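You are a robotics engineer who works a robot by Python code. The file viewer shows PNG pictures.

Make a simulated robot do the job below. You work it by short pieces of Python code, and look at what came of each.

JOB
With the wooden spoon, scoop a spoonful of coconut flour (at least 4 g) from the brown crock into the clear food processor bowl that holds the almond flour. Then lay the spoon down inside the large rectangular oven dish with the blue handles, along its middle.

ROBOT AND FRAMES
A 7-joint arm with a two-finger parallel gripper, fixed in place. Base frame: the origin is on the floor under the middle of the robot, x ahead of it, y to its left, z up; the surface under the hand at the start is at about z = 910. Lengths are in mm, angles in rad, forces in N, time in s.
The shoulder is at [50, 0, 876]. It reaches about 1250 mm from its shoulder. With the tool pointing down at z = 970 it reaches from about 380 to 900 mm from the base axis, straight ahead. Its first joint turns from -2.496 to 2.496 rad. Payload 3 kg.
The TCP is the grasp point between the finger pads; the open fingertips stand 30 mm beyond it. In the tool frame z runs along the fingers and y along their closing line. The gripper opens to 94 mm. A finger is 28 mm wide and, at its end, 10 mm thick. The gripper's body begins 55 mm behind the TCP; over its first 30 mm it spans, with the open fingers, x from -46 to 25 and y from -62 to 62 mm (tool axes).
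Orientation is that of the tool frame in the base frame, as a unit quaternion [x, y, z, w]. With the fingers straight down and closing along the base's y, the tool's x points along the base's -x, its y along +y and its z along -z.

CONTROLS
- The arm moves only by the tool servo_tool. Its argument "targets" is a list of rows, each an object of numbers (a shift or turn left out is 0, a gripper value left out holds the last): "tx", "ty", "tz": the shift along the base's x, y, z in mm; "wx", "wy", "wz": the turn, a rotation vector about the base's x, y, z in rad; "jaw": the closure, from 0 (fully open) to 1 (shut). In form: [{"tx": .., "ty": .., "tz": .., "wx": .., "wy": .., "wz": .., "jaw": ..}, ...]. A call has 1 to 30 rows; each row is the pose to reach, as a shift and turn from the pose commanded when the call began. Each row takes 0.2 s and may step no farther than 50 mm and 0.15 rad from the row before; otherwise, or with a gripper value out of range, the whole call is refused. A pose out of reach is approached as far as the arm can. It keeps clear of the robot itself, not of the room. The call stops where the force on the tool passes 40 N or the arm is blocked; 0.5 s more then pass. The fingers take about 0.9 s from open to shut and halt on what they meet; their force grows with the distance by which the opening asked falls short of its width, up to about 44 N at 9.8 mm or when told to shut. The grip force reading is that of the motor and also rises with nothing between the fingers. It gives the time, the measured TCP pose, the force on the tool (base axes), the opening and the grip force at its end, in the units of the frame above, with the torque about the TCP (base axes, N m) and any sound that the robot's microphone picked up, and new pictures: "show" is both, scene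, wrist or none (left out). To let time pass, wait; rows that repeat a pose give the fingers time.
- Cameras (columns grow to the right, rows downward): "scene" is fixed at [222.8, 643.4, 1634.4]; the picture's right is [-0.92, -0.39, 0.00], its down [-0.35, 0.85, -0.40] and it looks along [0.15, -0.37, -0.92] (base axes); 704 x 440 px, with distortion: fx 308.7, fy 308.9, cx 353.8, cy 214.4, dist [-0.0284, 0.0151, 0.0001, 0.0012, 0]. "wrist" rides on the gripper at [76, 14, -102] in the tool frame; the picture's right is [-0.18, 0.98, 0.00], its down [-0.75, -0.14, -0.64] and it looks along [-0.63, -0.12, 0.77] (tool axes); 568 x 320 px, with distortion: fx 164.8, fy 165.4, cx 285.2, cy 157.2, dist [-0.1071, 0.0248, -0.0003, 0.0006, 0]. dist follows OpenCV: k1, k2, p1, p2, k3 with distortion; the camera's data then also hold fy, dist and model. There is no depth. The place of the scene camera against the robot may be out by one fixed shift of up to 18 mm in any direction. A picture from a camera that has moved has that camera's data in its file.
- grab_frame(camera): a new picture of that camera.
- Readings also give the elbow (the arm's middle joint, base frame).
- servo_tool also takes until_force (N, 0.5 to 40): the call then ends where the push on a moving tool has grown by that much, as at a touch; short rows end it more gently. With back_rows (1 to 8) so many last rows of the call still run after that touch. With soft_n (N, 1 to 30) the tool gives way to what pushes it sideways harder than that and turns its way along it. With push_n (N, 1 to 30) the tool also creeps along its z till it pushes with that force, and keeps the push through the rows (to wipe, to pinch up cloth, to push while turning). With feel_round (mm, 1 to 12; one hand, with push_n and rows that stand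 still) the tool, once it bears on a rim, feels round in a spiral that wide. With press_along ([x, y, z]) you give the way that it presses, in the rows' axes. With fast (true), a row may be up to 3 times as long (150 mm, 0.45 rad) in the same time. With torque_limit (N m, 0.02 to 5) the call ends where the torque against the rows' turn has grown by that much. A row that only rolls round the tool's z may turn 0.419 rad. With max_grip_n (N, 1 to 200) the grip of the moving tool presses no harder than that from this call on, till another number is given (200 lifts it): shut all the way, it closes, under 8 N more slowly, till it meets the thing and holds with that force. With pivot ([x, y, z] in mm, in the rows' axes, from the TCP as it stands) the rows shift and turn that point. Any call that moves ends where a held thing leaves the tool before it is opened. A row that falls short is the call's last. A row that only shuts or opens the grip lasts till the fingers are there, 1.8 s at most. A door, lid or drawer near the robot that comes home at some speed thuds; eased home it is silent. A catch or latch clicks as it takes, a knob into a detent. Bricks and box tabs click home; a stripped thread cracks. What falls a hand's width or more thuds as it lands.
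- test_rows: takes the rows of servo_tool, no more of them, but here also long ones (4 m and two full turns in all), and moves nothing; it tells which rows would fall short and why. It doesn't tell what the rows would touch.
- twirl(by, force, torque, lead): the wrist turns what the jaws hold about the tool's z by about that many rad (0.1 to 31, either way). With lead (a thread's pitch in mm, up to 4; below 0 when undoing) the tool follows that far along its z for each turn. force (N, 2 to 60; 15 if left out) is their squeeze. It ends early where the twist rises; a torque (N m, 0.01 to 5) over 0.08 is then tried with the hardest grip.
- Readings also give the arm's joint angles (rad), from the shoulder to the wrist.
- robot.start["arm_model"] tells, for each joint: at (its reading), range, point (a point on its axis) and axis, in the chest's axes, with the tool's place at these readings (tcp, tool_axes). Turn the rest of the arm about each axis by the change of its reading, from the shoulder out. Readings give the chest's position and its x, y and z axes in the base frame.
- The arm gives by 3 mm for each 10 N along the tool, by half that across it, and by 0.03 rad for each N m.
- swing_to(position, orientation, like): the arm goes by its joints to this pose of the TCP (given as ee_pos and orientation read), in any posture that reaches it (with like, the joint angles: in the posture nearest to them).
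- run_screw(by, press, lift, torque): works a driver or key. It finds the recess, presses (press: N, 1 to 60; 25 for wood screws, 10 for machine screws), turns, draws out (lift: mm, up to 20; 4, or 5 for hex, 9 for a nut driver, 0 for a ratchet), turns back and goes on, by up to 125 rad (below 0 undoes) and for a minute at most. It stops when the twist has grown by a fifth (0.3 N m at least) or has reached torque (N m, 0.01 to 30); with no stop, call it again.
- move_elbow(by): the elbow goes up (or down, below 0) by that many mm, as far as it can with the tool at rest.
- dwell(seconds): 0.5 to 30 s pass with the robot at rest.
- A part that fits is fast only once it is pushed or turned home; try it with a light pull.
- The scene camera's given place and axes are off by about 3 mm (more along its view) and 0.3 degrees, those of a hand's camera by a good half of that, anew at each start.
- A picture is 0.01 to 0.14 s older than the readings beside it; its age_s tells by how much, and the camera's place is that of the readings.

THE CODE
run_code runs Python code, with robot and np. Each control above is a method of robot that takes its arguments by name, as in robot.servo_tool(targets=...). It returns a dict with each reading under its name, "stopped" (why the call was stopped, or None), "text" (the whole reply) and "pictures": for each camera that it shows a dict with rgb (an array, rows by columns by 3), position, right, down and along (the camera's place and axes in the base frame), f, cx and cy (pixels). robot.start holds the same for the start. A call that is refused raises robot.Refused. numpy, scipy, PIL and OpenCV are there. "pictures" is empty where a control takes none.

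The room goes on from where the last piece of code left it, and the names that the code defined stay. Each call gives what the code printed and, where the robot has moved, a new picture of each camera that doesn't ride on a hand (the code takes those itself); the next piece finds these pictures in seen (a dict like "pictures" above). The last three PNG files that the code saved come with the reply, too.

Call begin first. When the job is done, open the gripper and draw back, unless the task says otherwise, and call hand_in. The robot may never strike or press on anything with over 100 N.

Request:
begin()

```text
The code runs in /workdir/runs/start0.
time_s: 0.0
ee_pos: [472.9, 198.2, 1206.5]
orientation: [0.0, 1.0, 0.0, 0.0]
wrist_force: [0.6, -0.6, -0.8]
ft_torque: [0.02, -0.02, -0.05]
grip_width: 93.8
gripper_force: 0.0
joint angles: [-0.426, 0.031, -0.009, 0.38, 0.019, 0.51, 0.428]
elbow: [236.6, 91.0, 1523.5]
chest position: [-0.3, 0.8, 961.2]
chest axes: [[1.0, 0.0, -0.0001], [0.0, 1.0, 0.0], [0.0001, 0.0, 1.0]]
at 0 s; pictures: scene
```

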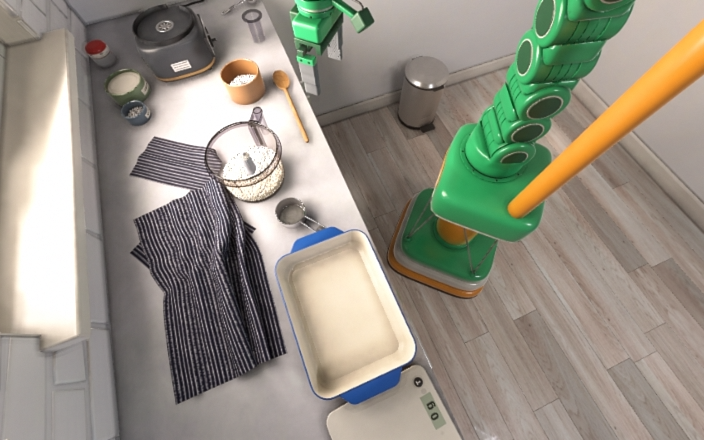

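```python
import cv2, json
from PIL import Image
print({k:v for k,v in robot.start.items() if k not in('pictures',)})
s=robot.grab_frame(camera='scene'); w=robot.grab_frame(camera='wrist')
print(s.keys()); 
for n,r in (('scene',s),('wrist',w)):
    p=r['pictures'][n]
    print({k:v for k,v in p.items() if k!='rgb'})
def save(p,name,sc=2,crop=None):
    im=p['rgb']
    if crop: im=im[crop[1]:crop[3],crop[0]:crop[2]]
    im=cv2.resize(im,None,fx=sc,fy=sc,interpolation=cv2.INTER_CUBIC)
    Image.fromarray(im).save(name)
S0=s['pictures']['scene'];W0=w['pictures']['wrist']
save(S0,'s.png',4,(70,0,370,250)); save(W0,'w.png',2.5)
```

```text
{'stopped': None, 'text': 'time_s: 0.0\nee_pos: [472.9, 198.2, 1206.5]\norientation: [0.0, 1.0, 0.0, 0.0]\nwrist_force: [0.6, -0.6, -0.8]\nft_torque: [0.02, -0.02, -0.05]\ngrip_width: 93.8\ngripper_force: 0.0\njoint angles: [-0.426, 0.031, -0.009, 0.38, 0.019, 0.51, 0.428]\nelbow: [236.6, 91.0, 1523.5]\nchest position: [-0.3, 0.8, 961.2]\nchest axes: [[1.0, 0.0, -0.0001], [0.0, 1.0, 0.0], [0.0001, 0.0, 1.0]]', 'time_s': 0.0, 'ee_pos': [472.9, 198.2, 1206.5], 'orientation': [0.0, 1.0, 0.0, 0.0], 'wrist_force': [0.6, -0.6, -0.8], 'ft_torque': [0.02, -0.02, -0.05], 'grip_width': 93.8, 'gripper_force': 0.0, 'joint angles': [-0.426, 0.031, -0.009, 0.38, 0.019, 0.51, 0.428], 'elbow': [236.6, 91.0, 1523.5], 'chest position': [-0.3, 0.8, 961.2], 'chest axes': [[1.0, 0.0, -0.0001], [0.0, 1.0, 0.0], [0.0001, 0.0, 1.0]], 'arm_model': {'at': [-0.42603, 0.03176, -0.00925, 0.37978, 0.0185, 0.50929, 0.42691], 'range': [[-2.46091, 2.46091], [-0.41888, 0.64577], [-0.62832, 0.62832], [-0.29671, 0.64577], [-2.86234, 2.86234], [-0.68068, 0.68068], [-3.00197, 3.00197]], 'point': [[50.0, 0.0, -84.8], [57.0, 3.2, 163.7], [70.8, 10.3, 326.6], [236.6, 90.5, 561.5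], [311.0, 124.4, 558.0], [473.5, 198.4, 440.6], [473.5, 198.4, 380.6]], 'axis': [[0.0001, 0.0, -1.0], [-1.2398, 2.7318, 0.0001], [1.813, 0.8228, -0.1896], [-1.6591, 3.6389, -0.0732], [0.9094, 0.4138, -0.0431], [-1.2424, 2.7307, 0.0003], [-0.0001, 0.0001, -1.0]], 'slides': [False, False, False, False, False, False, False], 'tcp': [473.5, 198.4, 245.6], 'tool_axes': [[-1.0, -0.0001, 0.0001], [-0.0001, 1.0, 0.0001], [-0.0001, 0.0001, -1.0]]}}
dict_keys(['stopped', 'text', 'taken', 'pictures'])
{'position': array([ 222.8,  643.4, 1634.4]), 'right': array([-0.9224, -0.3862,  0.    ]), 'down': array([-0.3541,  0.8457, -0.3993]), 'along': array([ 0.1542, -0.3684, -0.9168]), 'f': 308.7, 'cx': 353.8, 'cy': 214.4, 'fy': 308.9, 'dist': array([-0.0284,  0.0151,  0.0001,  0.0012,  0.    ]), 'model': 'radial', 'age_s': 0.05}
{'position': array([ 397.9,  212.8, 1309.9]), 'right': array([ 1.850e-01,  9.827e-01, -3.000e-04]), 'down': array([ 0.7535, -0.1416,  0.6421]), 'along': array([ 0.6309, -0.119 , -0.7667]), 'f': 164.8, 'cx': 285.2, 'cy': 157.2, 'fy': 165.4, 'dist': array([-0.1071,  0.0248, -0.0003,  0.0006,  0.    ]), 'model': 'radial', 'age_s': 0.026}
at 0 s; pictures: s.png, w.png
```

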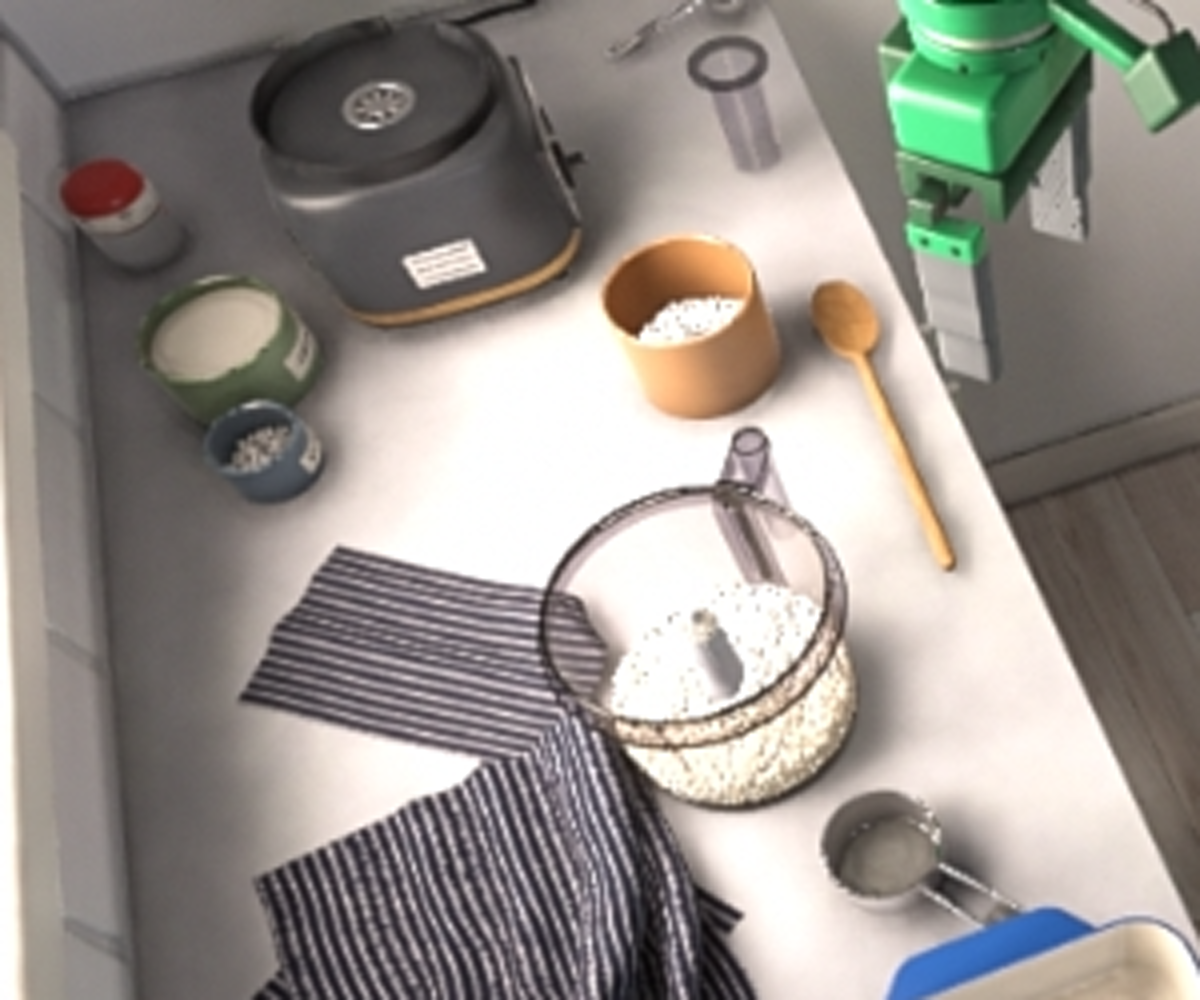

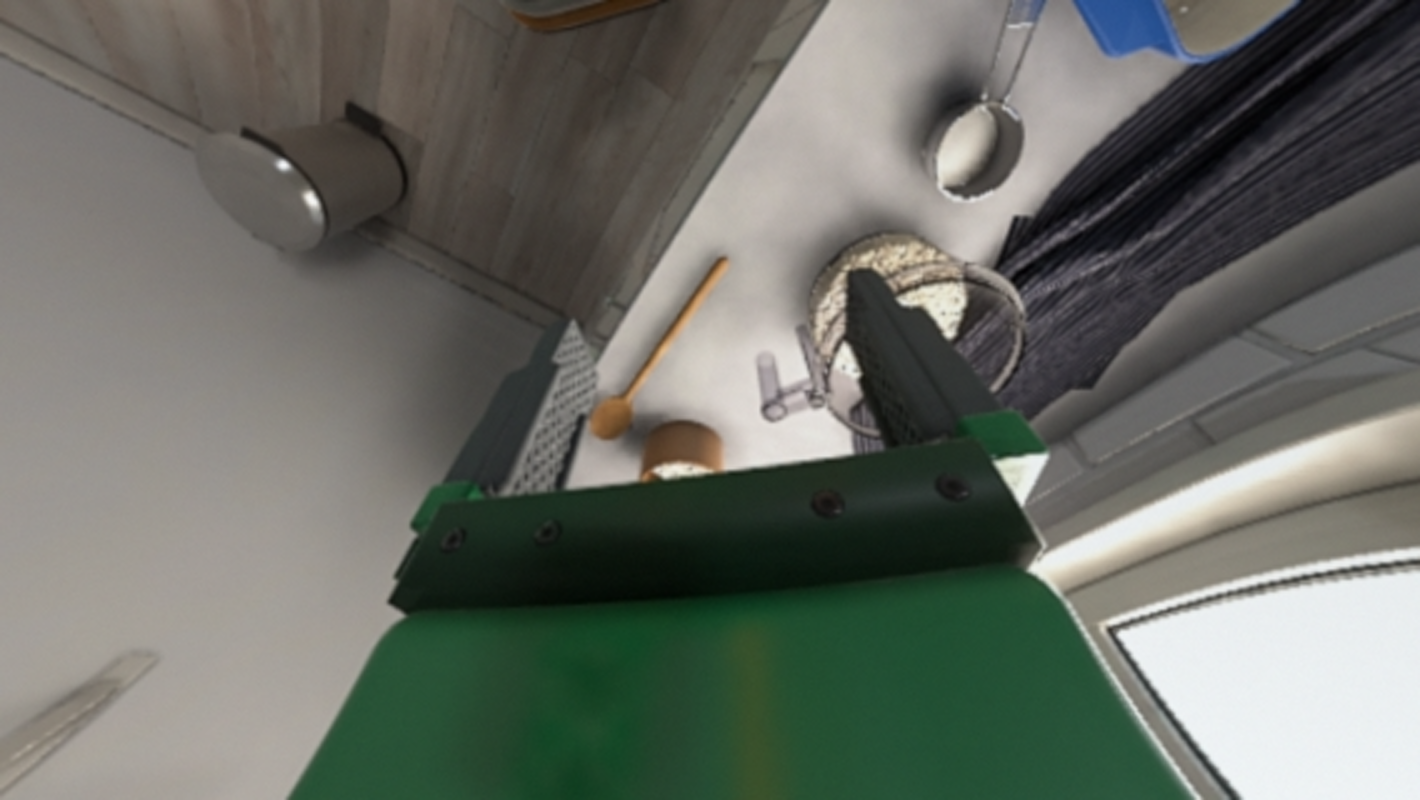

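```python
from scipy.spatial.transform import Rotation as Rot
np.set_printoptions(precision=2,suppress=True,linewidth=150)
def KK(p): return np.array([[p['f'],0,p['cx']],[0,p['fy'],p['cy']],[0,0,1.]])
def RR(p): return np.array([p['right'],p['down'],p['along']])
def ray(p,u,v):
    x=cv2.undistortPointsIter(np.array([[[u,v]]],float),KK(p),np.array(p['dist']),None,None,(3,100,1e-9))[0,0]
    d=RR(p).T@np.array([x[0],x[1],1]); return d/np.linalg.norm(d)
def onz(p,u,v,z):
    d=ray(p,u,v); o=np.array(p['position']); return o+d*(z-o[2])/d[2]
def proj(p,P):
    P=np.atleast_2d(np.array(P,float)); c=(P-p['position'])@RR(p).T
    return cv2.projectPoints(c,np.zeros(3),np.zeros(3),KK(p),np.array(p['dist']))[0][:,0]
def tri(obs):
    A=np.zeros((3,3));b=np.zeros(3)
    for p,u,v in obs:
        d=ray(p,u,v);M=np.eye(3)-np.outer(d,d);A+=M;b+=M@p['position']
    X=np.linalg.solve(A,b)
    return X,[np.round(proj(p,X)[0]-[u,v],1) for p,u,v in obs]
def c2(u,v,sc,x0=0,y0=0): return ((u+.5)/sc-.5+x0,(v+.5)/sc-.5+y0)
sc=lambda u,v:c2(u,v,4,70,0); wc=lambda u,v:c2(u,v,2.5)
print('handle end',tri([(S0,*sc(948,566)),(W0,*wc(724,261))]))
print('bowl',tri([(S0,*sc(845,318)),(W0,*wc(611,417))]))
for n,(u,v,z) in dict(h=(948,566,916),b=(845,318,920),crockbase=(715,365,910),crocktop=(680,290,990),proc=(693,615,1060),procb=(735,710,910),cup=(880,845,945),edge1=(800,60,910),edge2=(1180,900,910)).items(): print(n,onz(S0,*sc(u,v),z))
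for u,v in [(277,262),(365,230),(416,355),(322,400),(318,230),(370,400)]: print(onz(S0,u,v,975))
```

```text
handle end (array([558.39, 192.88, 908.94]), [array([-0.1, -0.1]), array([-0. , -0.1])])
bowl (array([741.65,   7.8 , 909.47]), [array([-0. , -0.1]), array([ 0., -0.])])
h [554.83 197.3  916.  ]
b [733.99  17.13 920.  ]
crockbase [811.88  91.21 910.  ]
crocktop [807.59  99.42 990.  ]
proc [ 605.46  371.26 1060.  ]
procb [638.65 355.89 910.  ]
cup [487.59 418.48 945.  ]
edge1 [ 930.84 -257.    910.  ]
edge2 [308.59 367.71 910.  ]
[444.99 548.17 975.  ]
[295.19 404.33 975.  ]
[106.17 607.74 975.  ]
[243.21 748.37 975.  ]
[394.07 445.76 975.  ]
[160.94 713.76 975.  ]
at 0 s; pictures: none, as the robot has not moved
```

```python
ez=np.array([0,0,1.])
def hv(psi): return np.array([np.cos(np.radians(psi)),np.sin(np.radians(psi)),0])
def Rtool(psi,al):
    h=hv(psi);a=np.radians(al)
    z=np.sin(a)*h-np.cos(a)*ez; x=-(np.cos(a)*h+np.sin(a)*ez); y=np.cross(z,x)
    return Rot.from_matrix(np.array([x,y,z]).T)
ST={'last':robot.start,'p':np.array(robot.start['ee_pos']),'R':Rot.from_quat(robot.start['orientation'])}
def meas(r=None):
    r=r or ST['last']; return np.array(r['ee_pos']),Rot.from_quat(r['orientation'])
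def rows_for(poses,jaw=None):
    rows=[]
    for p,R in poses:
        t=p-ST['p'];w=(R*ST['R'].inv()).as_rotvec()
        r=dict(tx=float(t[0]),ty=float(t[1]),tz=float(t[2]),wx=float(w[0]),wy=float(w[1]),wz=float(w[2]))
        if jaw is not None: r['jaw']=jaw
        rows.append(r)
    return rows
def brief(r):
    print('t',r['time_s'],'pos',r['ee_pos'],'F',r['wrist_force'],'T',r['ft_torque'],'w',r['grip_width'],r['gripper_force'],'stop',r['stopped'],'q',r['joint angles'], {k:v for k,v in r.items() if 'sound' in k})
def run(poses,jaw=None,quiet=False,**kw):
    for i in range(0,len(poses),30):
        ch=poses[i:i+30]
        r=robot.servo_tool(targets=rows_for(ch,jaw),**kw); ST['last']=r
        if r['stopped']:
            ST['p'],ST['R']=meas(r); print(r['text']); return r
        ST['p'],ST['R']=np.array(ch[-1][0],float),ch[-1][1]
    if not quiet:
        brief(r); p,R=meas(r); print('  err',p-ST['p'],np.degrees((R*ST['R'].inv()).as_rotvec()))
    return r
def lin(p0,R0,p1,R1,step=30,astep=0.1,ease=True):
    p1=np.array(p1,float);w=(R1*R0.inv()).as_rotvec()
    n=max(np.linalg.norm(p1-p0)/step,np.linalg.norm(w)/astep,1)
    if ease: n*=np.pi/2
    n=int(np.ceil(n)); out=[]
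    for i in range(1,n+1):
        s=i/n
        if ease: s=.5-.5*np.cos(np.pi*s)
        out.append((p0+s*(p1-p0),Rot.from_rotvec(s*w)*R0))
    return out
def go(p,R=None,step=40,astep=0.13,ease=True,**kw):
    return run(lin(ST['p'],ST['R'],p,ST['R'] if R is None else R,step,astep,ease),**kw)
def test(poses):
    r=robot.test_rows(targets=rows_for(poses)); print(r['text'])
def wpic(): return robot.grab_frame(camera='wrist')['pictures']['wrist']
def spic(): return robot.grab_frame(camera='scene')['pictures']['scene']
d=hv(-45.3); nn=hv(44.7)
P=np.array([810,95,1160.])-d*30
test([(P,Rtool(-45,0))])
go(P,Rtool(-45,0))
W1=wpic(); save(W1,'w.png',2.5)
```

```text
every row is in reach
t 3.2 pos [790.7, 117.9, 1160.1] F [-0.5, -0.8, -0.4] T [-0.02, -0.01, 0.03] w 93.8 0.2 stop None q [-0.171, 0.314, 0.009, 0.049, -0.009, 0.67, 0.937] {}
  err [1.8  1.58 0.1 ] [-0.02  0.26  0.08]
at 3 s; pictures: scene, w.png
```

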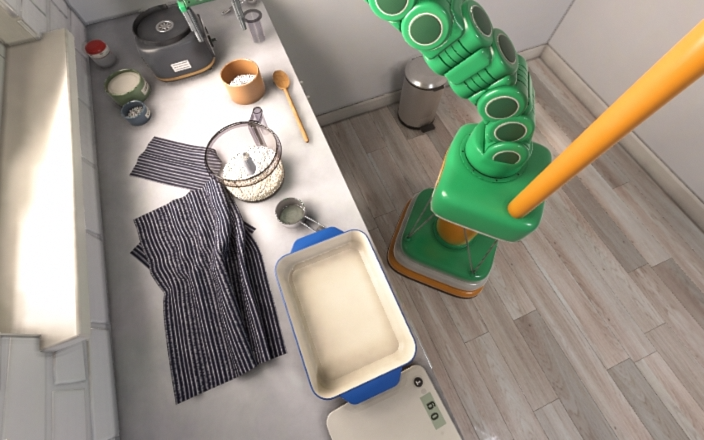

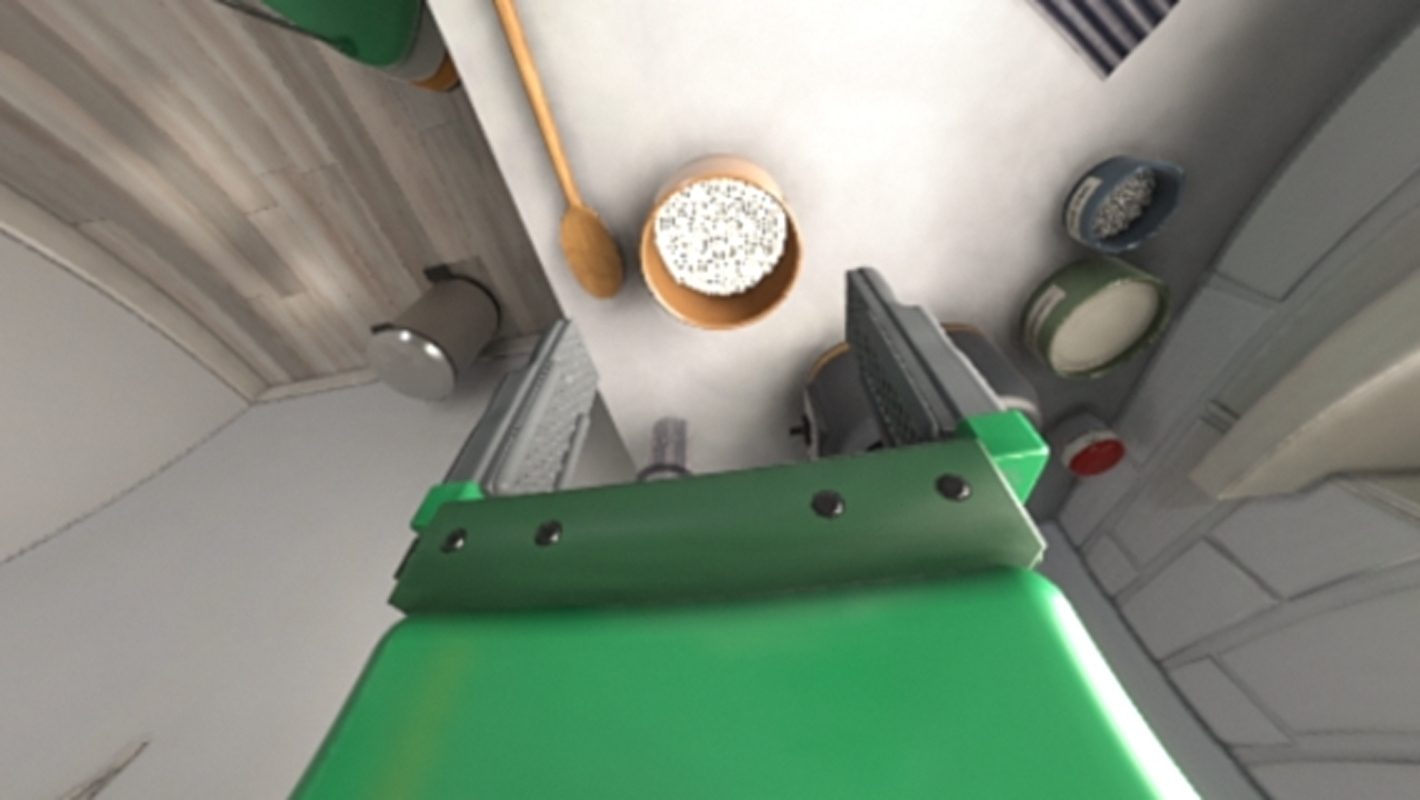

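```python
P=np.array([810,95,1075.])-d*40
test([(P,Rtool(-45,0))])
go(P,Rtool(-45,0))
W2=wpic(); save(W2,'w2.png',4,(130,0,430,200))
P=np.array([810,95,1075.])-d*90-nn*90
go(P,Rtool(-45,0))
W3=wpic(); save(W3,'w3.png',4,(160,0,460,200))
P=np.array([810,95,1050.])-d*190-nn*110
go(P,Rtool(-45,0))
W4=wpic(); save(W4,'w4.png',4,(160,0,460,200))
```

```text
every row is in reach
t 4.5 pos [782.5, 123.7, 1074.3] F [-0.4, -0.1, -0.4] T [0.01, 0.0, 0.01] w 93.8 0.1 stop None q [-0.178, 0.286, 0.007, 0.159, -0.007, 0.552, 0.949] {}
  err [ 0.64  0.27 -0.7 ] [-0.06  0.15  0.08]
t 5.8 pos [682.3, 94.8, 1073.9] F [0.0, 0.7, 0.9] T [0.0, 0.01, -0.02] w 93.8 0.0 stop None q [-0.161, 0.183, 0.01, 0.304, -0.014, 0.459, 0.935] {}
  err [-0.42 -0.87 -1.1 ] [0.04 0.11 0.08]
t 7.3 pos [600.8, 153.5, 1049.9] F [0.3, 0.3, -0.5] T [0.03, -0.02, -0.03] w 93.8 0.0 stop None q [-0.241, 0.131, -0.03, 0.393, 0.061, 0.393, 1.025] {}
  err [ 2.63  0.82 -0.1 ] [ 0.    0.   -0.03]
at 7 s; pictures: scene, w2.png, w3.png, w4.png
```

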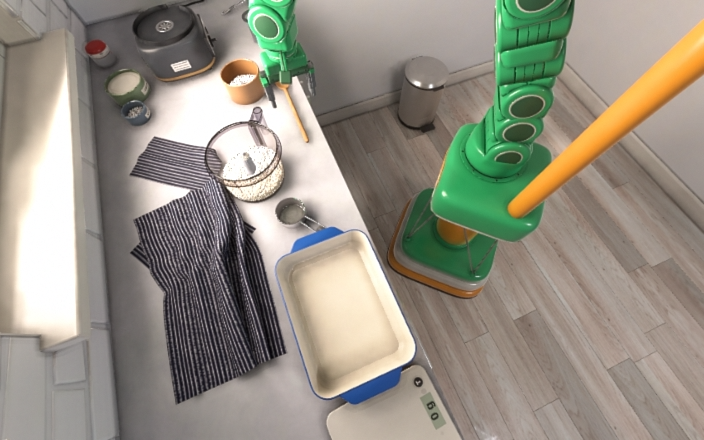

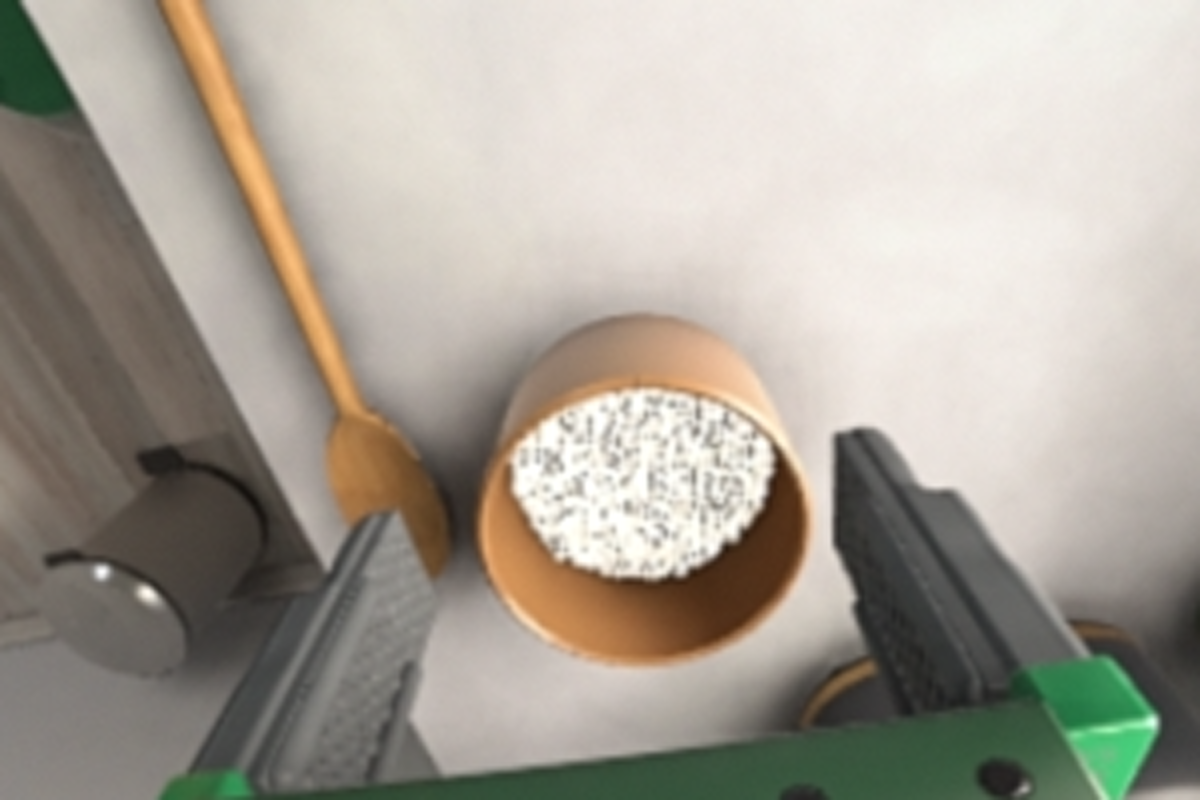

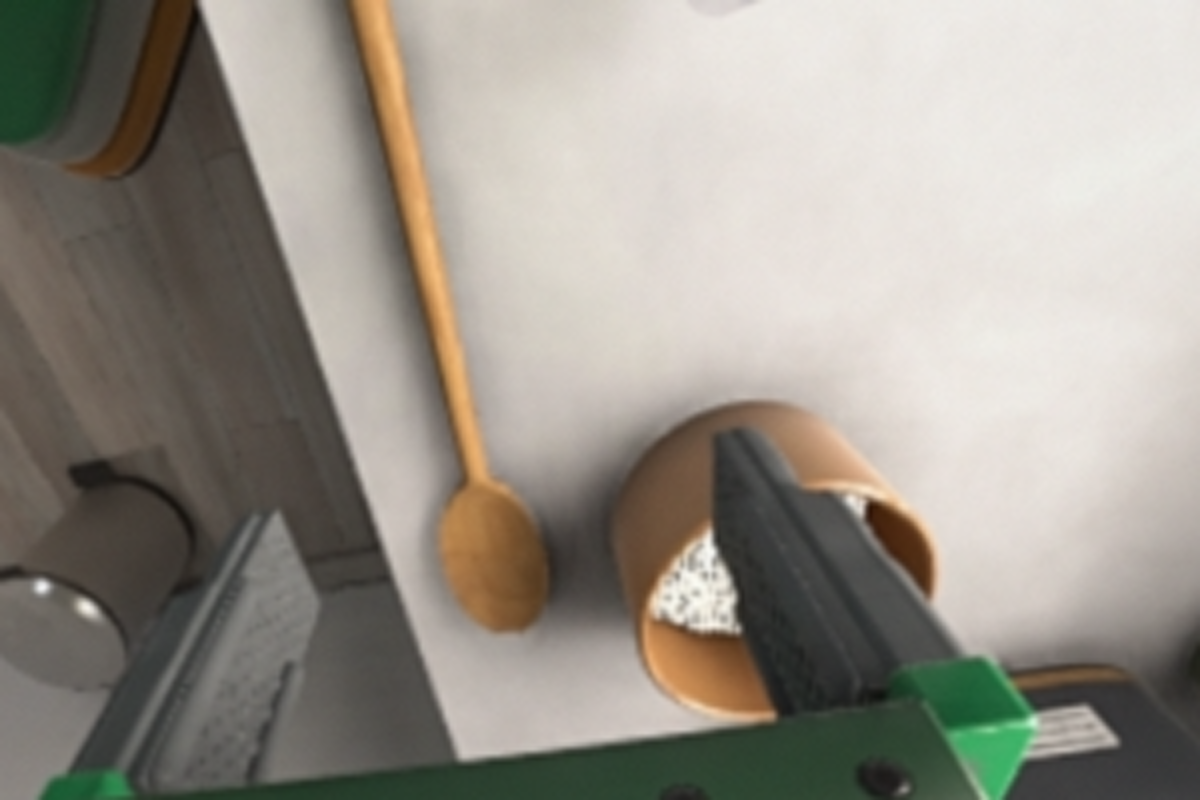

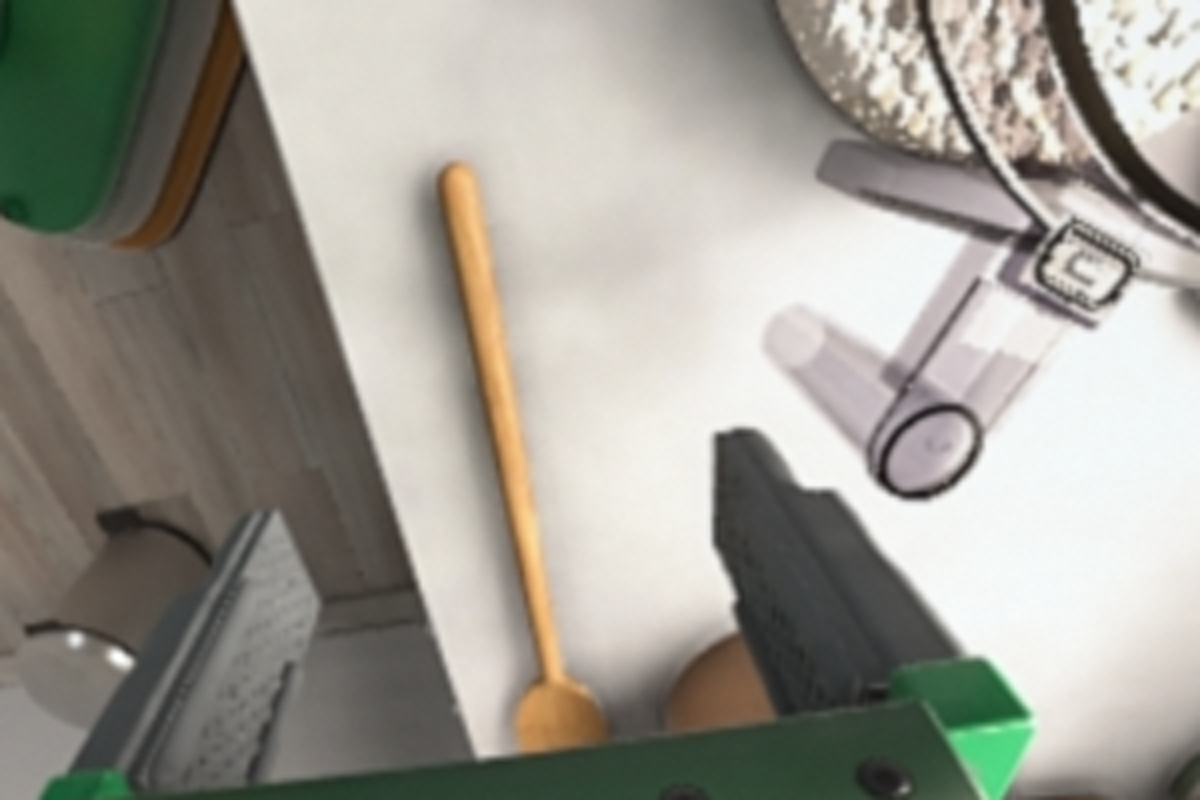

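```python
from scipy.optimize import least_squares
w2=lambda u,v:c2(u,v,4,130,0); w3=lambda u,v:c2(u,v,4,160,0)
def fitcirc(obs,x0,fix={}):
    def res(x):
        x=x.copy()
        for k,v in fix.items(): x[k]=v
        return np.array([np.linalg.norm(onz(p,u,v,x[2])[:2]-x[:2])-x[3] for p,(u,v) in obs])
    s=least_squares(res,np.array(x0,float)); x=s.x
    for k,v in fix.items(): x[k]=v
    return x,s.fun
rim=[(W2,w2(*q)) for q in [(476,530),(495,600),(560,650),(640,667),(730,645),(790,590),(812,520),(790,450),(720,392),(640,376),(560,398),(500,455)]]
rim+=[(W3,w3(*q)) for q in [(640,640),(660,690),(720,718),(938,570),(920,520),(860,484),(665,560)]]
rim+=[(W1,wc(*q)) for q in [(640,255),(660,305),(720,330),(780,303),(802,250)]]
print('rim',fitcirc(rim,[810,95,990,55]))
rimS=[(S0,sc(*q)) for q in [(602,295),(630,255),(690,236),(740,250),(757,280),(735,322),(670,348),(620,332)]]
print('rimS',fitcirc(rim+rimS,[810,95,990,55]))
fl=[(W2,w2(*q)) for q in [(511,475),(530,525),(570,565),(640,580),(700,568),(750,525),(775,465)]]+[(W3,w3(*q)) for q in [(655,618),(700,633),(735,634)]]+[(W1,wc(*q)) for q in [(654,230),(670,272),(720,295),(770,272),(787,230)]]
print('flour',fitcirc(fl,[810,95,950,50]))
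base=[(W2,w2(*q)) for q in [(540,355),(590,322),(640,313),(700,325),(745,360)]]+[(W3,w3(*q)) for q in [(614,520),(640,460),(700,415),(760,400),(810,415)]]
print('base',fitcirc(base,[810,95,910,50],{2:910}))
print('neck',tri([(W2,*w2(352,412)),(W3,*w3(478,482)),(W4,*w3(555,680)),(W1,*wc(577,205))]))
print('tip',tri([(W3,*w3(510,632)),(W1,*wc(606,297)),(S0,*sc(830,281))]))
print('end',tri([(W4,*w3(455,163)),(W0,*wc(726,258)),(S0,*sc(950,570))]))
for q in [(440,545),(550,565),(478,482),(510,632)]: print(onz(W3,*w3(*q),920))
for q in [(440,190),(476,185),(483,400),(512,397),(535,650),(558,648)]: print(onz(W4,*w3(*q),916))
```

```text
rim (array([811.53,  93.96, 987.61,  55.6 ]), array([-0.93,  0.95, -0.14, -0.16,  0.29,  0.4 ,  0.82,  0.35,  0.14,  0.2 , -0.54, -1.68, -0.44,  0.76,  0.21, -0.05, -0.08,  0.7 ,  0.73,  0.36,
        0.66, -0.48, -1.68, -0.37]))
rimS (array([812.85,  93.26, 984.54,  56.18]), array([-0.07,  2.1 ,  1.04,  0.79,  0.76,  0.4 ,  0.49, -0.15, -0.31, -0.05, -0.5 , -1.24, -0.9 ,  1.09,  1.41,  0.8 ,  0.07,  0.11, -0.37,  1.06,
        1.17, -0.53, -2.23, -0.94,  0.78, -1.  , -2.34, -1.81, -0.9 , -0.71,  1.84,  0.14]))
flour (array([811.77,  94.24, 935.36,  52.26]), array([-1.34, -1.16,  0.53, -0.53,  0.57, -0.02,  1.24,  2.24,  0.14, -0.18,  0.77, -0.03, -0.67, -1.21, -0.38]))
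base (array([813.84,  93.08, 910.  ,  55.87]), array([ 1.19,  0.75,  0.34,  0.48,  0.27,  0.07, -0.73, -1.28, -0.1 , -0.99]))
neck (array([704.64,  45.9 , 921.47]), [array([-0.3,  0.1]), array([ 0.7, -0.2]), array([-0.2, -0.2]), array([-0.2,  0.3])])
tip (array([760.26, -11.01, 925.57]), [array([ 0.3, -0.5]), array([ 0.3, -0.1]), array([ 0.3, -0.5])])
end (array([553.53, 196.71, 912.53]), [array([0.6, 0.8]), array([ 0.4, -0.5]), array([ 0.2, -0.3])])
[707.22   7.91 920.  ]
[755.27  27.71 920.  ]
[704.15  44.25 920.  ]
[763.23 -16.24 920.  ]
[552.61 188.54 916.  ]
[561.12 195.93 916.  ]
[601.07 139.63 916.  ]
[609.19 146.55 916.  ]
[688.71  52.13 916.  ]
[697.05  59.39 916.  ]
at 7 s; pictures: none, as the robot has not moved
```

```python
go([600,150,1180],Rtool(-45,0),quiet=True)
go(np.array([635,355,1180.])-d*10,Rtool(-45,0))
W5=wpic(); save(W5,'w5.png',3.5,(110,0,460,220))
go(np.array([275,578,1180.])+d*110,Rtool(-45,-10))
W6=wpic(); save(W6,'w6.png',2.5)
go(np.array([275,578,1180.])-d*40,Rtool(-45,-10))
W7=wpic(); save(W7,'w7.png',2.5)
```

```text
t 10.9 pos [631.0, 363.9, 1179.3] F [0.0, -0.1, -0.2] T [0.02, 0.02, 0.01] w 93.8 0.1 stop None q [-0.365, 0.229, -0.113, 0.152, 0.182, 0.611, 1.342] {}
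  err [ 3.03  1.79 -0.7 ] [-0.11  0.04 -0.03]
t 14.1 pos [352.0, 500.4, 1179.6] F [-0.1, -0.4, 0.6] T [0.0, 0.01, 0.0] w 93.8 0.1 stop None q [-0.679, 0.112, -0.18, 0.298, 0.515, 0.527, 1.597] {}
  err [-0.37  0.59 -0.4 ] [ 0.24 -0.16 -0.23]
t 15.7 pos [249.9, 603.8, 1179.8] F [0.6, -0.5, 0.3] T [0.03, -0.02, 0.01] w 93.8 0.1 stop None q [-0.775, 0.145, -0.253, 0.239, 0.625, 0.545, 1.864] {}
  err [ 3.04 -2.63 -0.2 ] [ 0.1  -0.23 -0.12]
at 16 s; pictures: scene, w5.png, w6.png, w7.png
```

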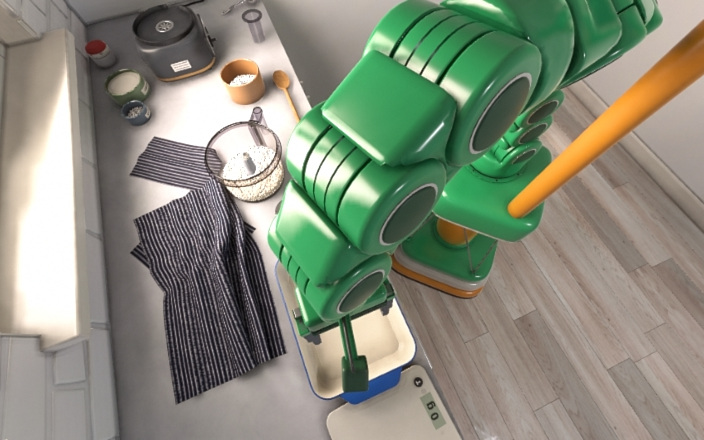

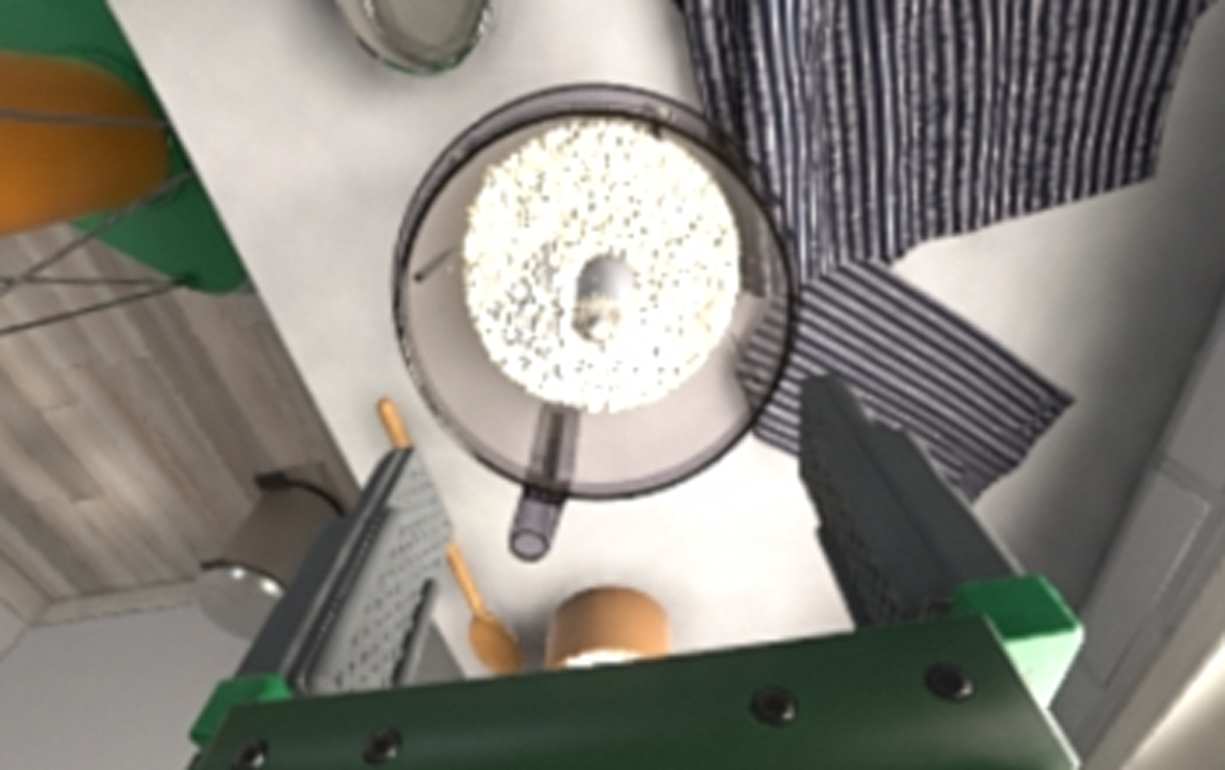

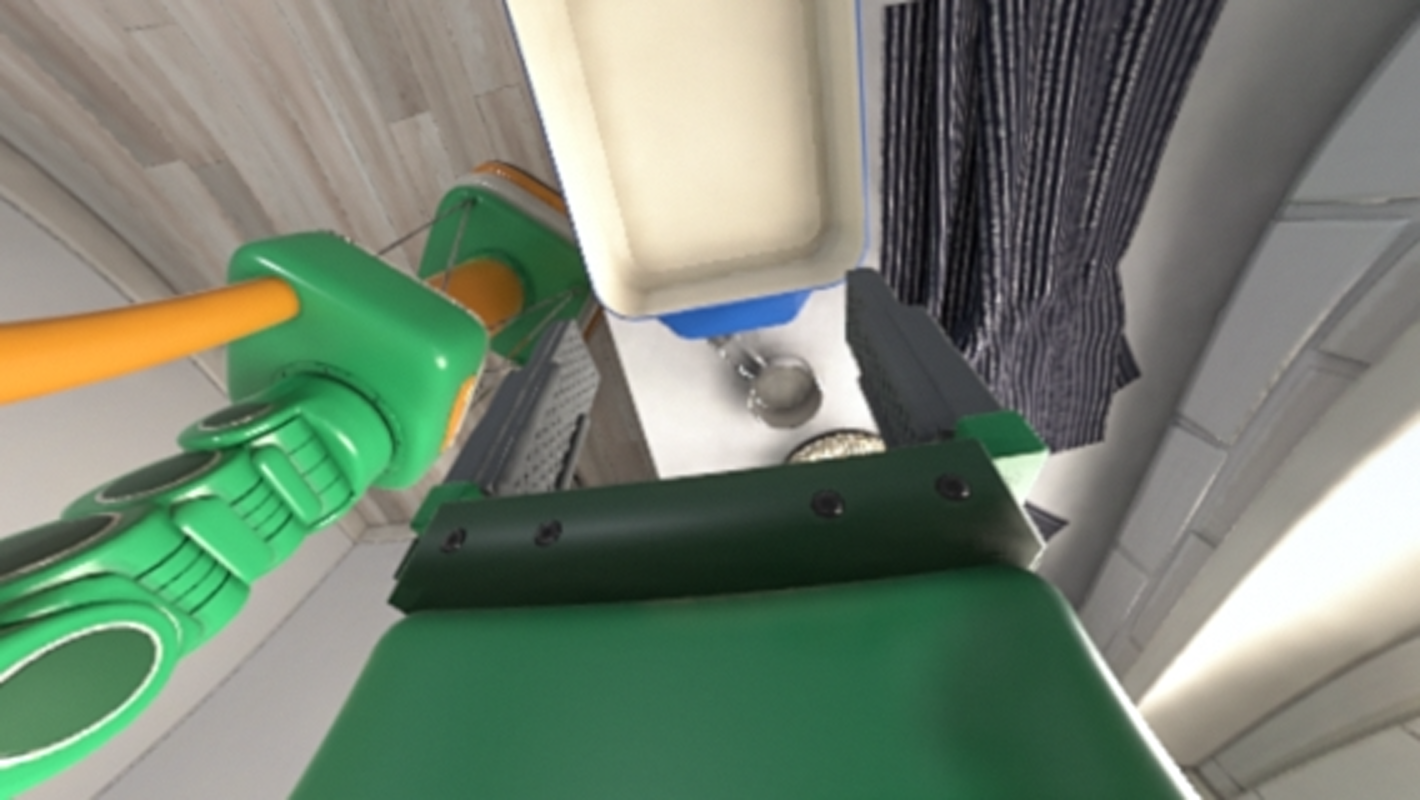

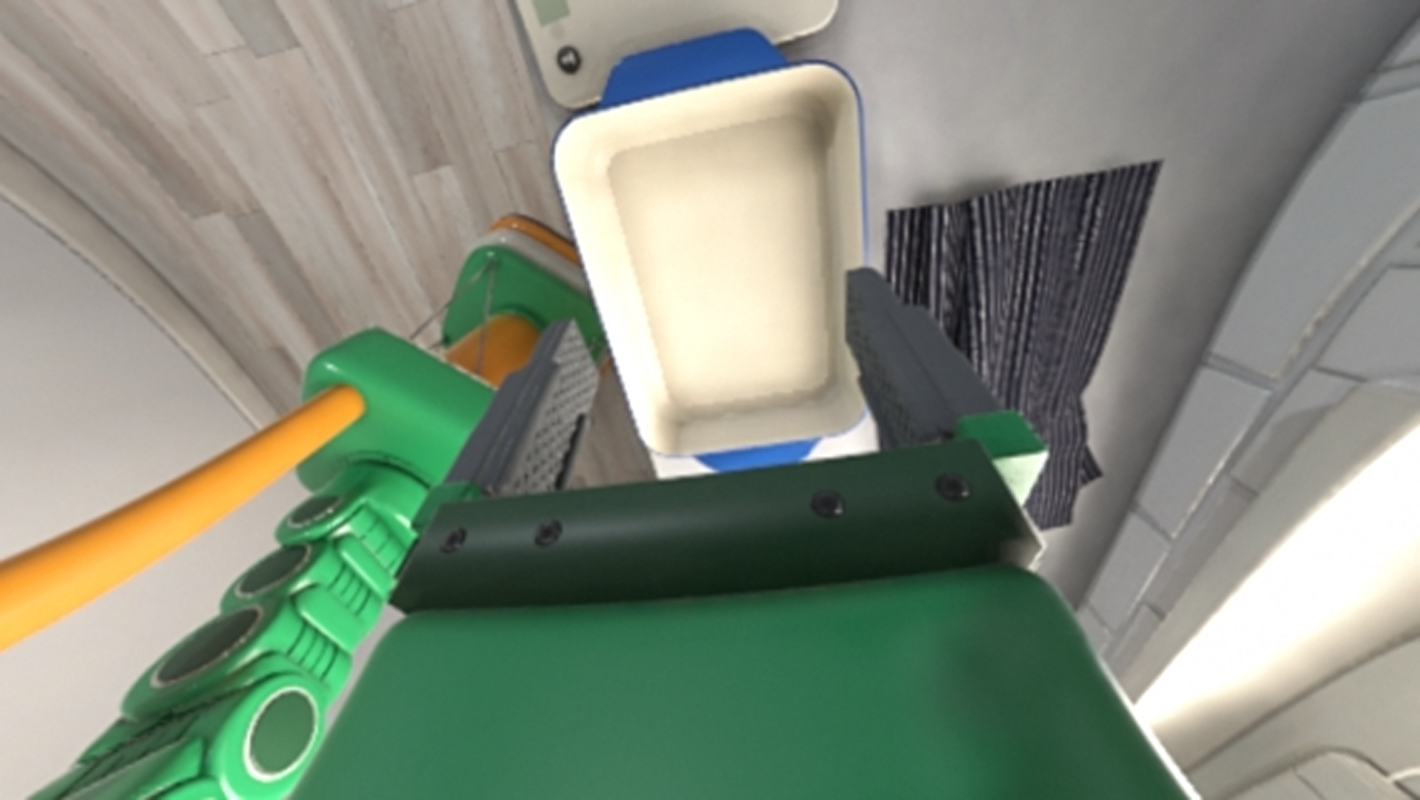

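```python
w5=lambda u,v:c2(u,v,3.5,110,0)
pr=[(W5,w5(*q)) for q in [(393,300),(430,410),(520,482),(610,499),(700,475),(770,400),(798,300)]]+[(S0,sc(*q)) for q in [(540,630),(570,545),(640,498),(720,484),(800,515),(835,590),(790,665),(700,716),(620,718),(560,680)]]
print('proc rim',fitcirc(pr,[635,355,1050,85]))
pf=[(W5,w5(*q)) for q in [(464,270),(490,360),(540,400),(600,412),(680,385),(738,290),(720,190),(490,170)]]+[(S0,sc(*q)) for q in [(612,685),(640,632),(690,600),(760,584),(810,600)]]
print('proc flour',fitcirc(pf,[635,355,950,75]))
print('post',tri([(W5,*w5(598,325)),(S0,*sc(703,620))]))
print('handle top',tri([(W5,*w5(530,543)),(S0,*sc(749,441)),(W4,*w3(930,450))]))
dn=lambda P:np.array([P@d,P@nn,P[2]])
a=tri([(W7,*wc(660,318*0+455)),(S0,365,233)])
print(dn(tri([(W6,*wc(658,318)),(W7,*wc(697,456)),(S0,344,232)])[0]),dn(tri([(W6,*wc(812,290)),(W7,*wc(820,438)),(S0,290,253)])[0]))
print(dn(tri([(W7,*wc(600,108)),(S0,402,367)])[0]),dn(tri([(W7,*wc(790,65)),(S0,340,397)])[0]))
for z in (965,975,985):
  print(z,[dn(onz(W7,*wc(*q),z))[:2] for q in [(690,88),(755,447),(580,270),(864,200)]],[dn(onz(W6,*wc(*q),z))[:2] for q in [(735,303),(555,170),(862,130)]])
print('floor',[dn(onz(W7,*wc(*q),916))[:2] for q in [(710,130),(750,403),(640,290),(825,260)]],[dn(onz(W6,*wc(*q),916))[:2] for q in [(730,260),(595,130),(815,130)]])
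save(S0,'s.png',5,(255,205,445,425))
```

```text
proc rim (array([ 627.11,  354.51, 1043.36,   83.14]), array([ 0.28, -0.54, -1.47, -0.66,  1.13, -0.52,  0.45,  0.47,  0.39, -1.25, -0.06,  1.05,  3.6 , -2.39, -1.67,  0.61,  0.57]))
proc flour (array([630.26, 350.47, 942.09,  79.08]), array([-2.25,  2.38,  2.43,  0.68, -0.98, -1.26, -0.6 ,  1.02,  2.51,  1.22, -2.6 , -0.7 , -1.86]))
post (array([ 630.84,  349.11, 1010.73]), [array([-0.2,  0.2]), array([-0.1,  0.1])])
handle top (array([ 668.  ,  222.67, 1019.55]), [array([0.4, 0.7]), array([0.3, 0.1]), array([ 0. , -1.4])])
[-63.53 542.64 973.5 ] [-64.76 668.01 971.29]
[-367.09  532.98  943.06] [-371.76  673.1   920.01]
965 [array([-360.66,  600.98]), array([-58.62, 604.35]), array([-255.85,  488.57]), array([-269.52,  713.33])] [array([-60.97, 604.56]), array([-184.65,  490.29]), array([-170.54,  711.37])]
975 [array([-359.16,  601.52]), array([-66.33, 604.79]), array([-257.54,  492.54]), array([-270.8 ,  710.45])] [array([-64.12, 604.87]), array([-184.04,  494.08]), array([-170.36,  708.43])]
985 [array([-357.65,  602.06]), array([-74.04, 605.23]), array([-259.24,  496.51]), array([-272.07,  707.56])] [array([-67.28, 605.18]), array([-183.44,  497.86]), array([-170.19,  705.49])]
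floor [array([-336.35,  608.22]), array([-80.04, 604.4 ]), array([-218.89,  519.78]), array([-217.64,  691.34])] [array([-85.8 , 604.78]), array([-209.27,  514.26]), array([-176.99,  688.39])]
at 16 s; pictures: s.png
```

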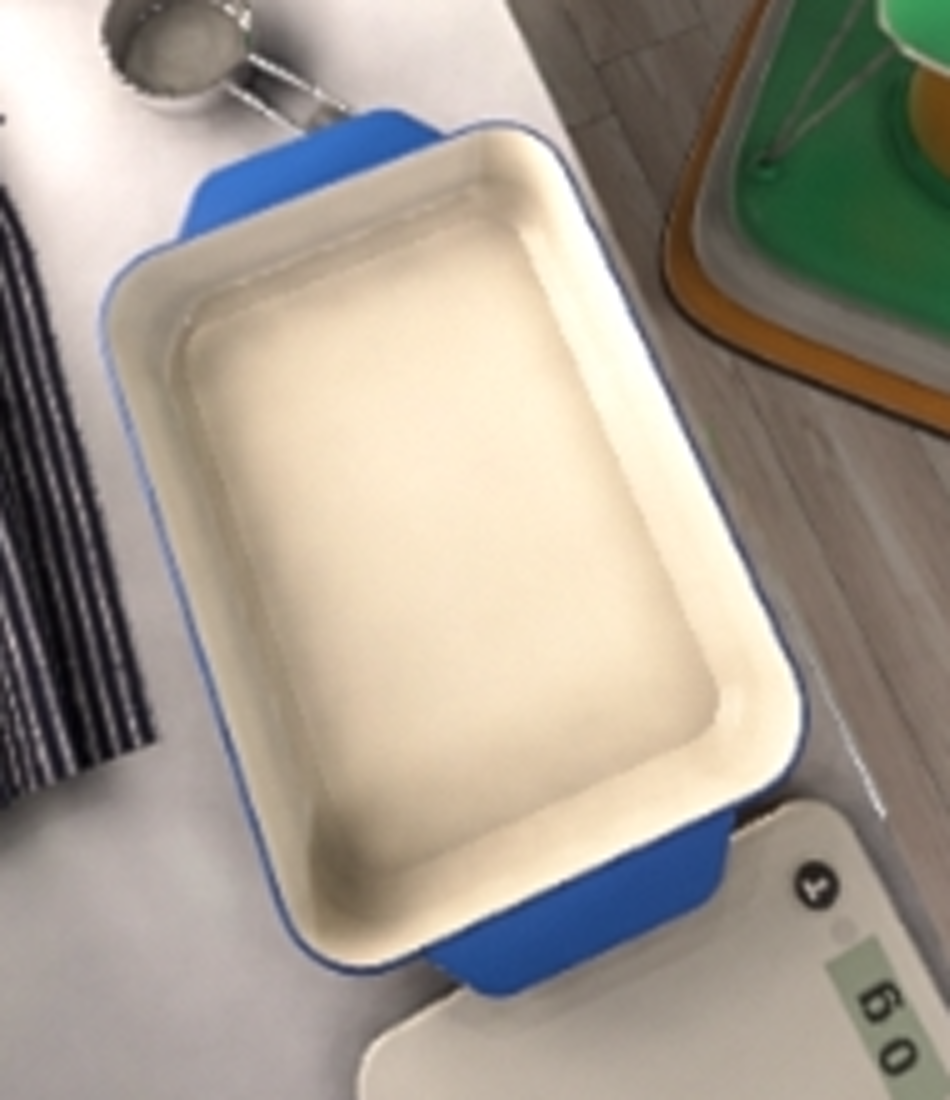

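```python
import time
tip0=np.array([760.3,-11.0,923]); end0=np.array([553.5,196.7,915.5])
u=(tip0-end0);u[2]=0;u/=np.linalg.norm(u); psi0=np.degrees(np.arctan2(u[1],u[0]));print(psi0)
G=tip0-170*u; G[2]=918.8
Rg=Rtool(psi0,25)
cont=np.array([4,0,26.])
Pg=G-Rg.apply(cont); print(Pg)
go([Pg[0]-30,Pg[1]+30,1190],Rtool(psi0,10),quiet=True,jaw=0.6)
go([Pg[0],Pg[1],1100],Rg,quiet=True)
go([Pg[0],Pg[1],985],Rg)
W8=wpic(); 
def mark(p,pts,name,sc=4,crop=None,lines=()):
    crop=crop or (0,0,p['rgb'].shape[1],p['rgb'].shape[0])
    im=cv2.resize(p['rgb'][crop[1]:crop[3],crop[0]:crop[2]],None,fx=sc,fy=sc,interpolation=cv2.INTER_CUBIC).copy()
    f=lambda q:((q-crop[:2]+.5)*sc-.5)
    if len(pts):
        for q in f(proj(p,pts)): cv2.circle(im,(int(round(q[0])),int(round(q[1]))),2,(255,0,0),-1)
    for L in lines: cv2.polylines(im,[np.round(f(proj(p,L))).astype(np.int32)],False,(0,80,255),1,cv2.LINE_AA)
    Image.fromarray(im).save(name)
mark(W8,[end0+(tip0-end0)*t for t in np.linspace(0,1,15)]+[G],'w8.png',4,(160,0,460,220))
```

```text
-45.12440559837313
[635.16 114.69 944.05]
t 23.4 pos [636.9, 114.9, 982.8] F [-0.3, -0.2, 0.5] T [-0.02, 0.0, -0.03] w 38.0 0.0 stop None q [-0.218, 0.138, -0.218, 0.456, -0.021, 0.236, 1.237] {}
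  err [ 1.74  0.21 -2.2 ] [-0.04 -0.14 -0.06]
at 23 s; pictures: scene, w8.png
```

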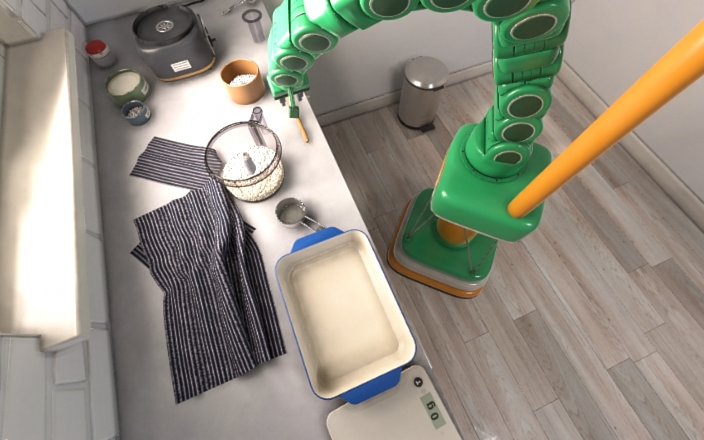

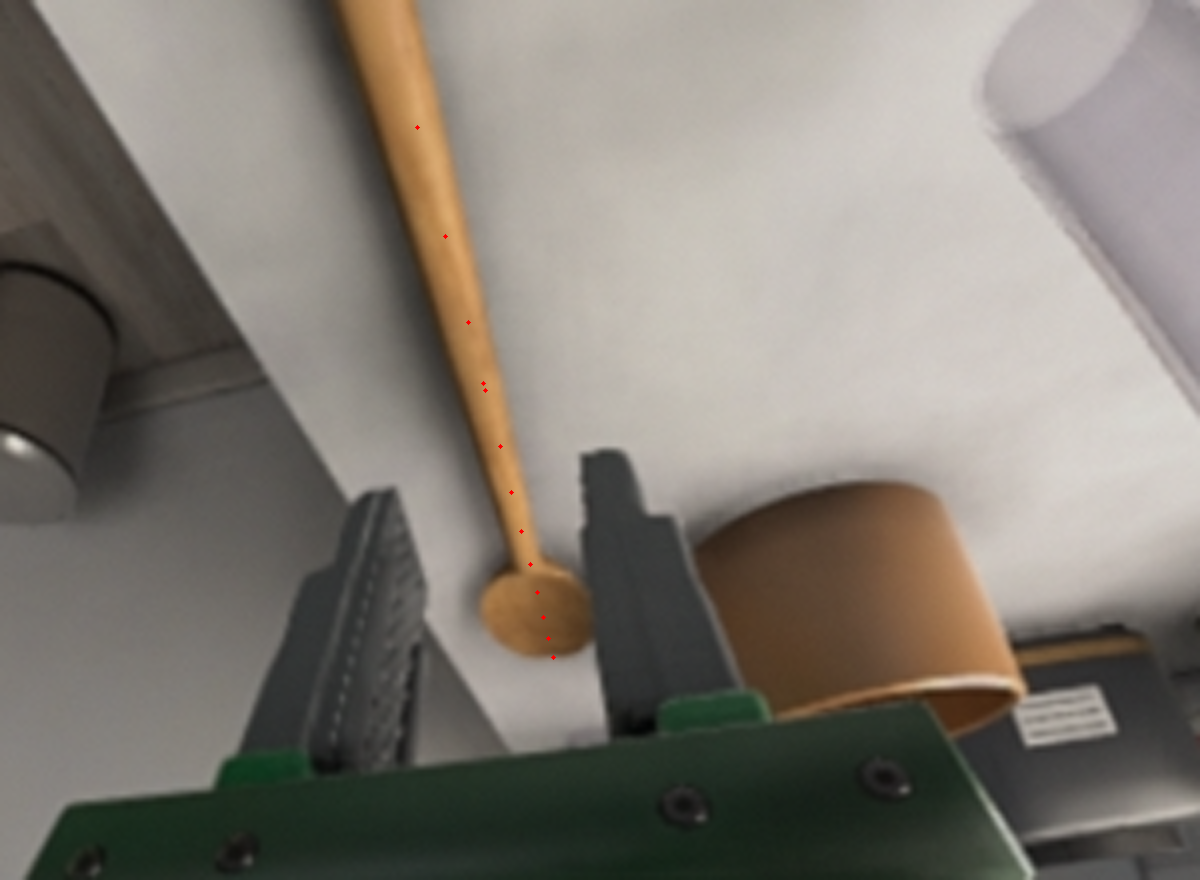

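```python
Pg2=Pg-nn*1.5
go([Pg2[0],Pg2[1],955],Rg,step=15)
r=go([Pg2[0],Pg2[1],938],Rg,step=1.5,ease=False,until_force=3)
p,R=meas(); print(p, R.apply([14,0,30])+p)
```

```text
t 24.5 pos [636.5, 113.3, 953.7] F [0.5, -0.2, -0.9] T [-0.03, 0.04, 0.0] w 38.0 0.1 stop None q [-0.218, 0.148, -0.229, 0.468, -0.007, 0.211, 1.251] {}
  err [ 2.41 -0.33 -1.3 ] [ 0.05 -0.15  0.11]
time_s: 25.6
ee_pos: [635.5, 113.1, 953.7]
orientation: [0.374, 0.902, -0.083, 0.201]
wrist_force: [-0.9, -0.5, 1.3]
ft_torque: [-0.03, 0.03, -0.02]
grip_width: 38.0
gripper_force: 0.3
joint angles: [-0.22, 0.148, -0.229, 0.468, -0.007, 0.209, 1.253]
elbow: [372.8, 190.9, 1358.4]
joints allow a turn about the tool's z of: [2.269, -4.887]
chest position: [-0.2, 0.9, 961.2]
chest axes: [[1.0, 0.0, -0.0001], [0.0, 1.0, 0.0], [0.0001, 0.0, 1.0]]
stopped in row 3: the force on the tool changed by as much as was asked; the commanded pose now lies on the row's line, as far along as the tool got
[635.5 113.1 953.7] [635.55 113.08 920.59]
at 26 s; pictures: scene
```

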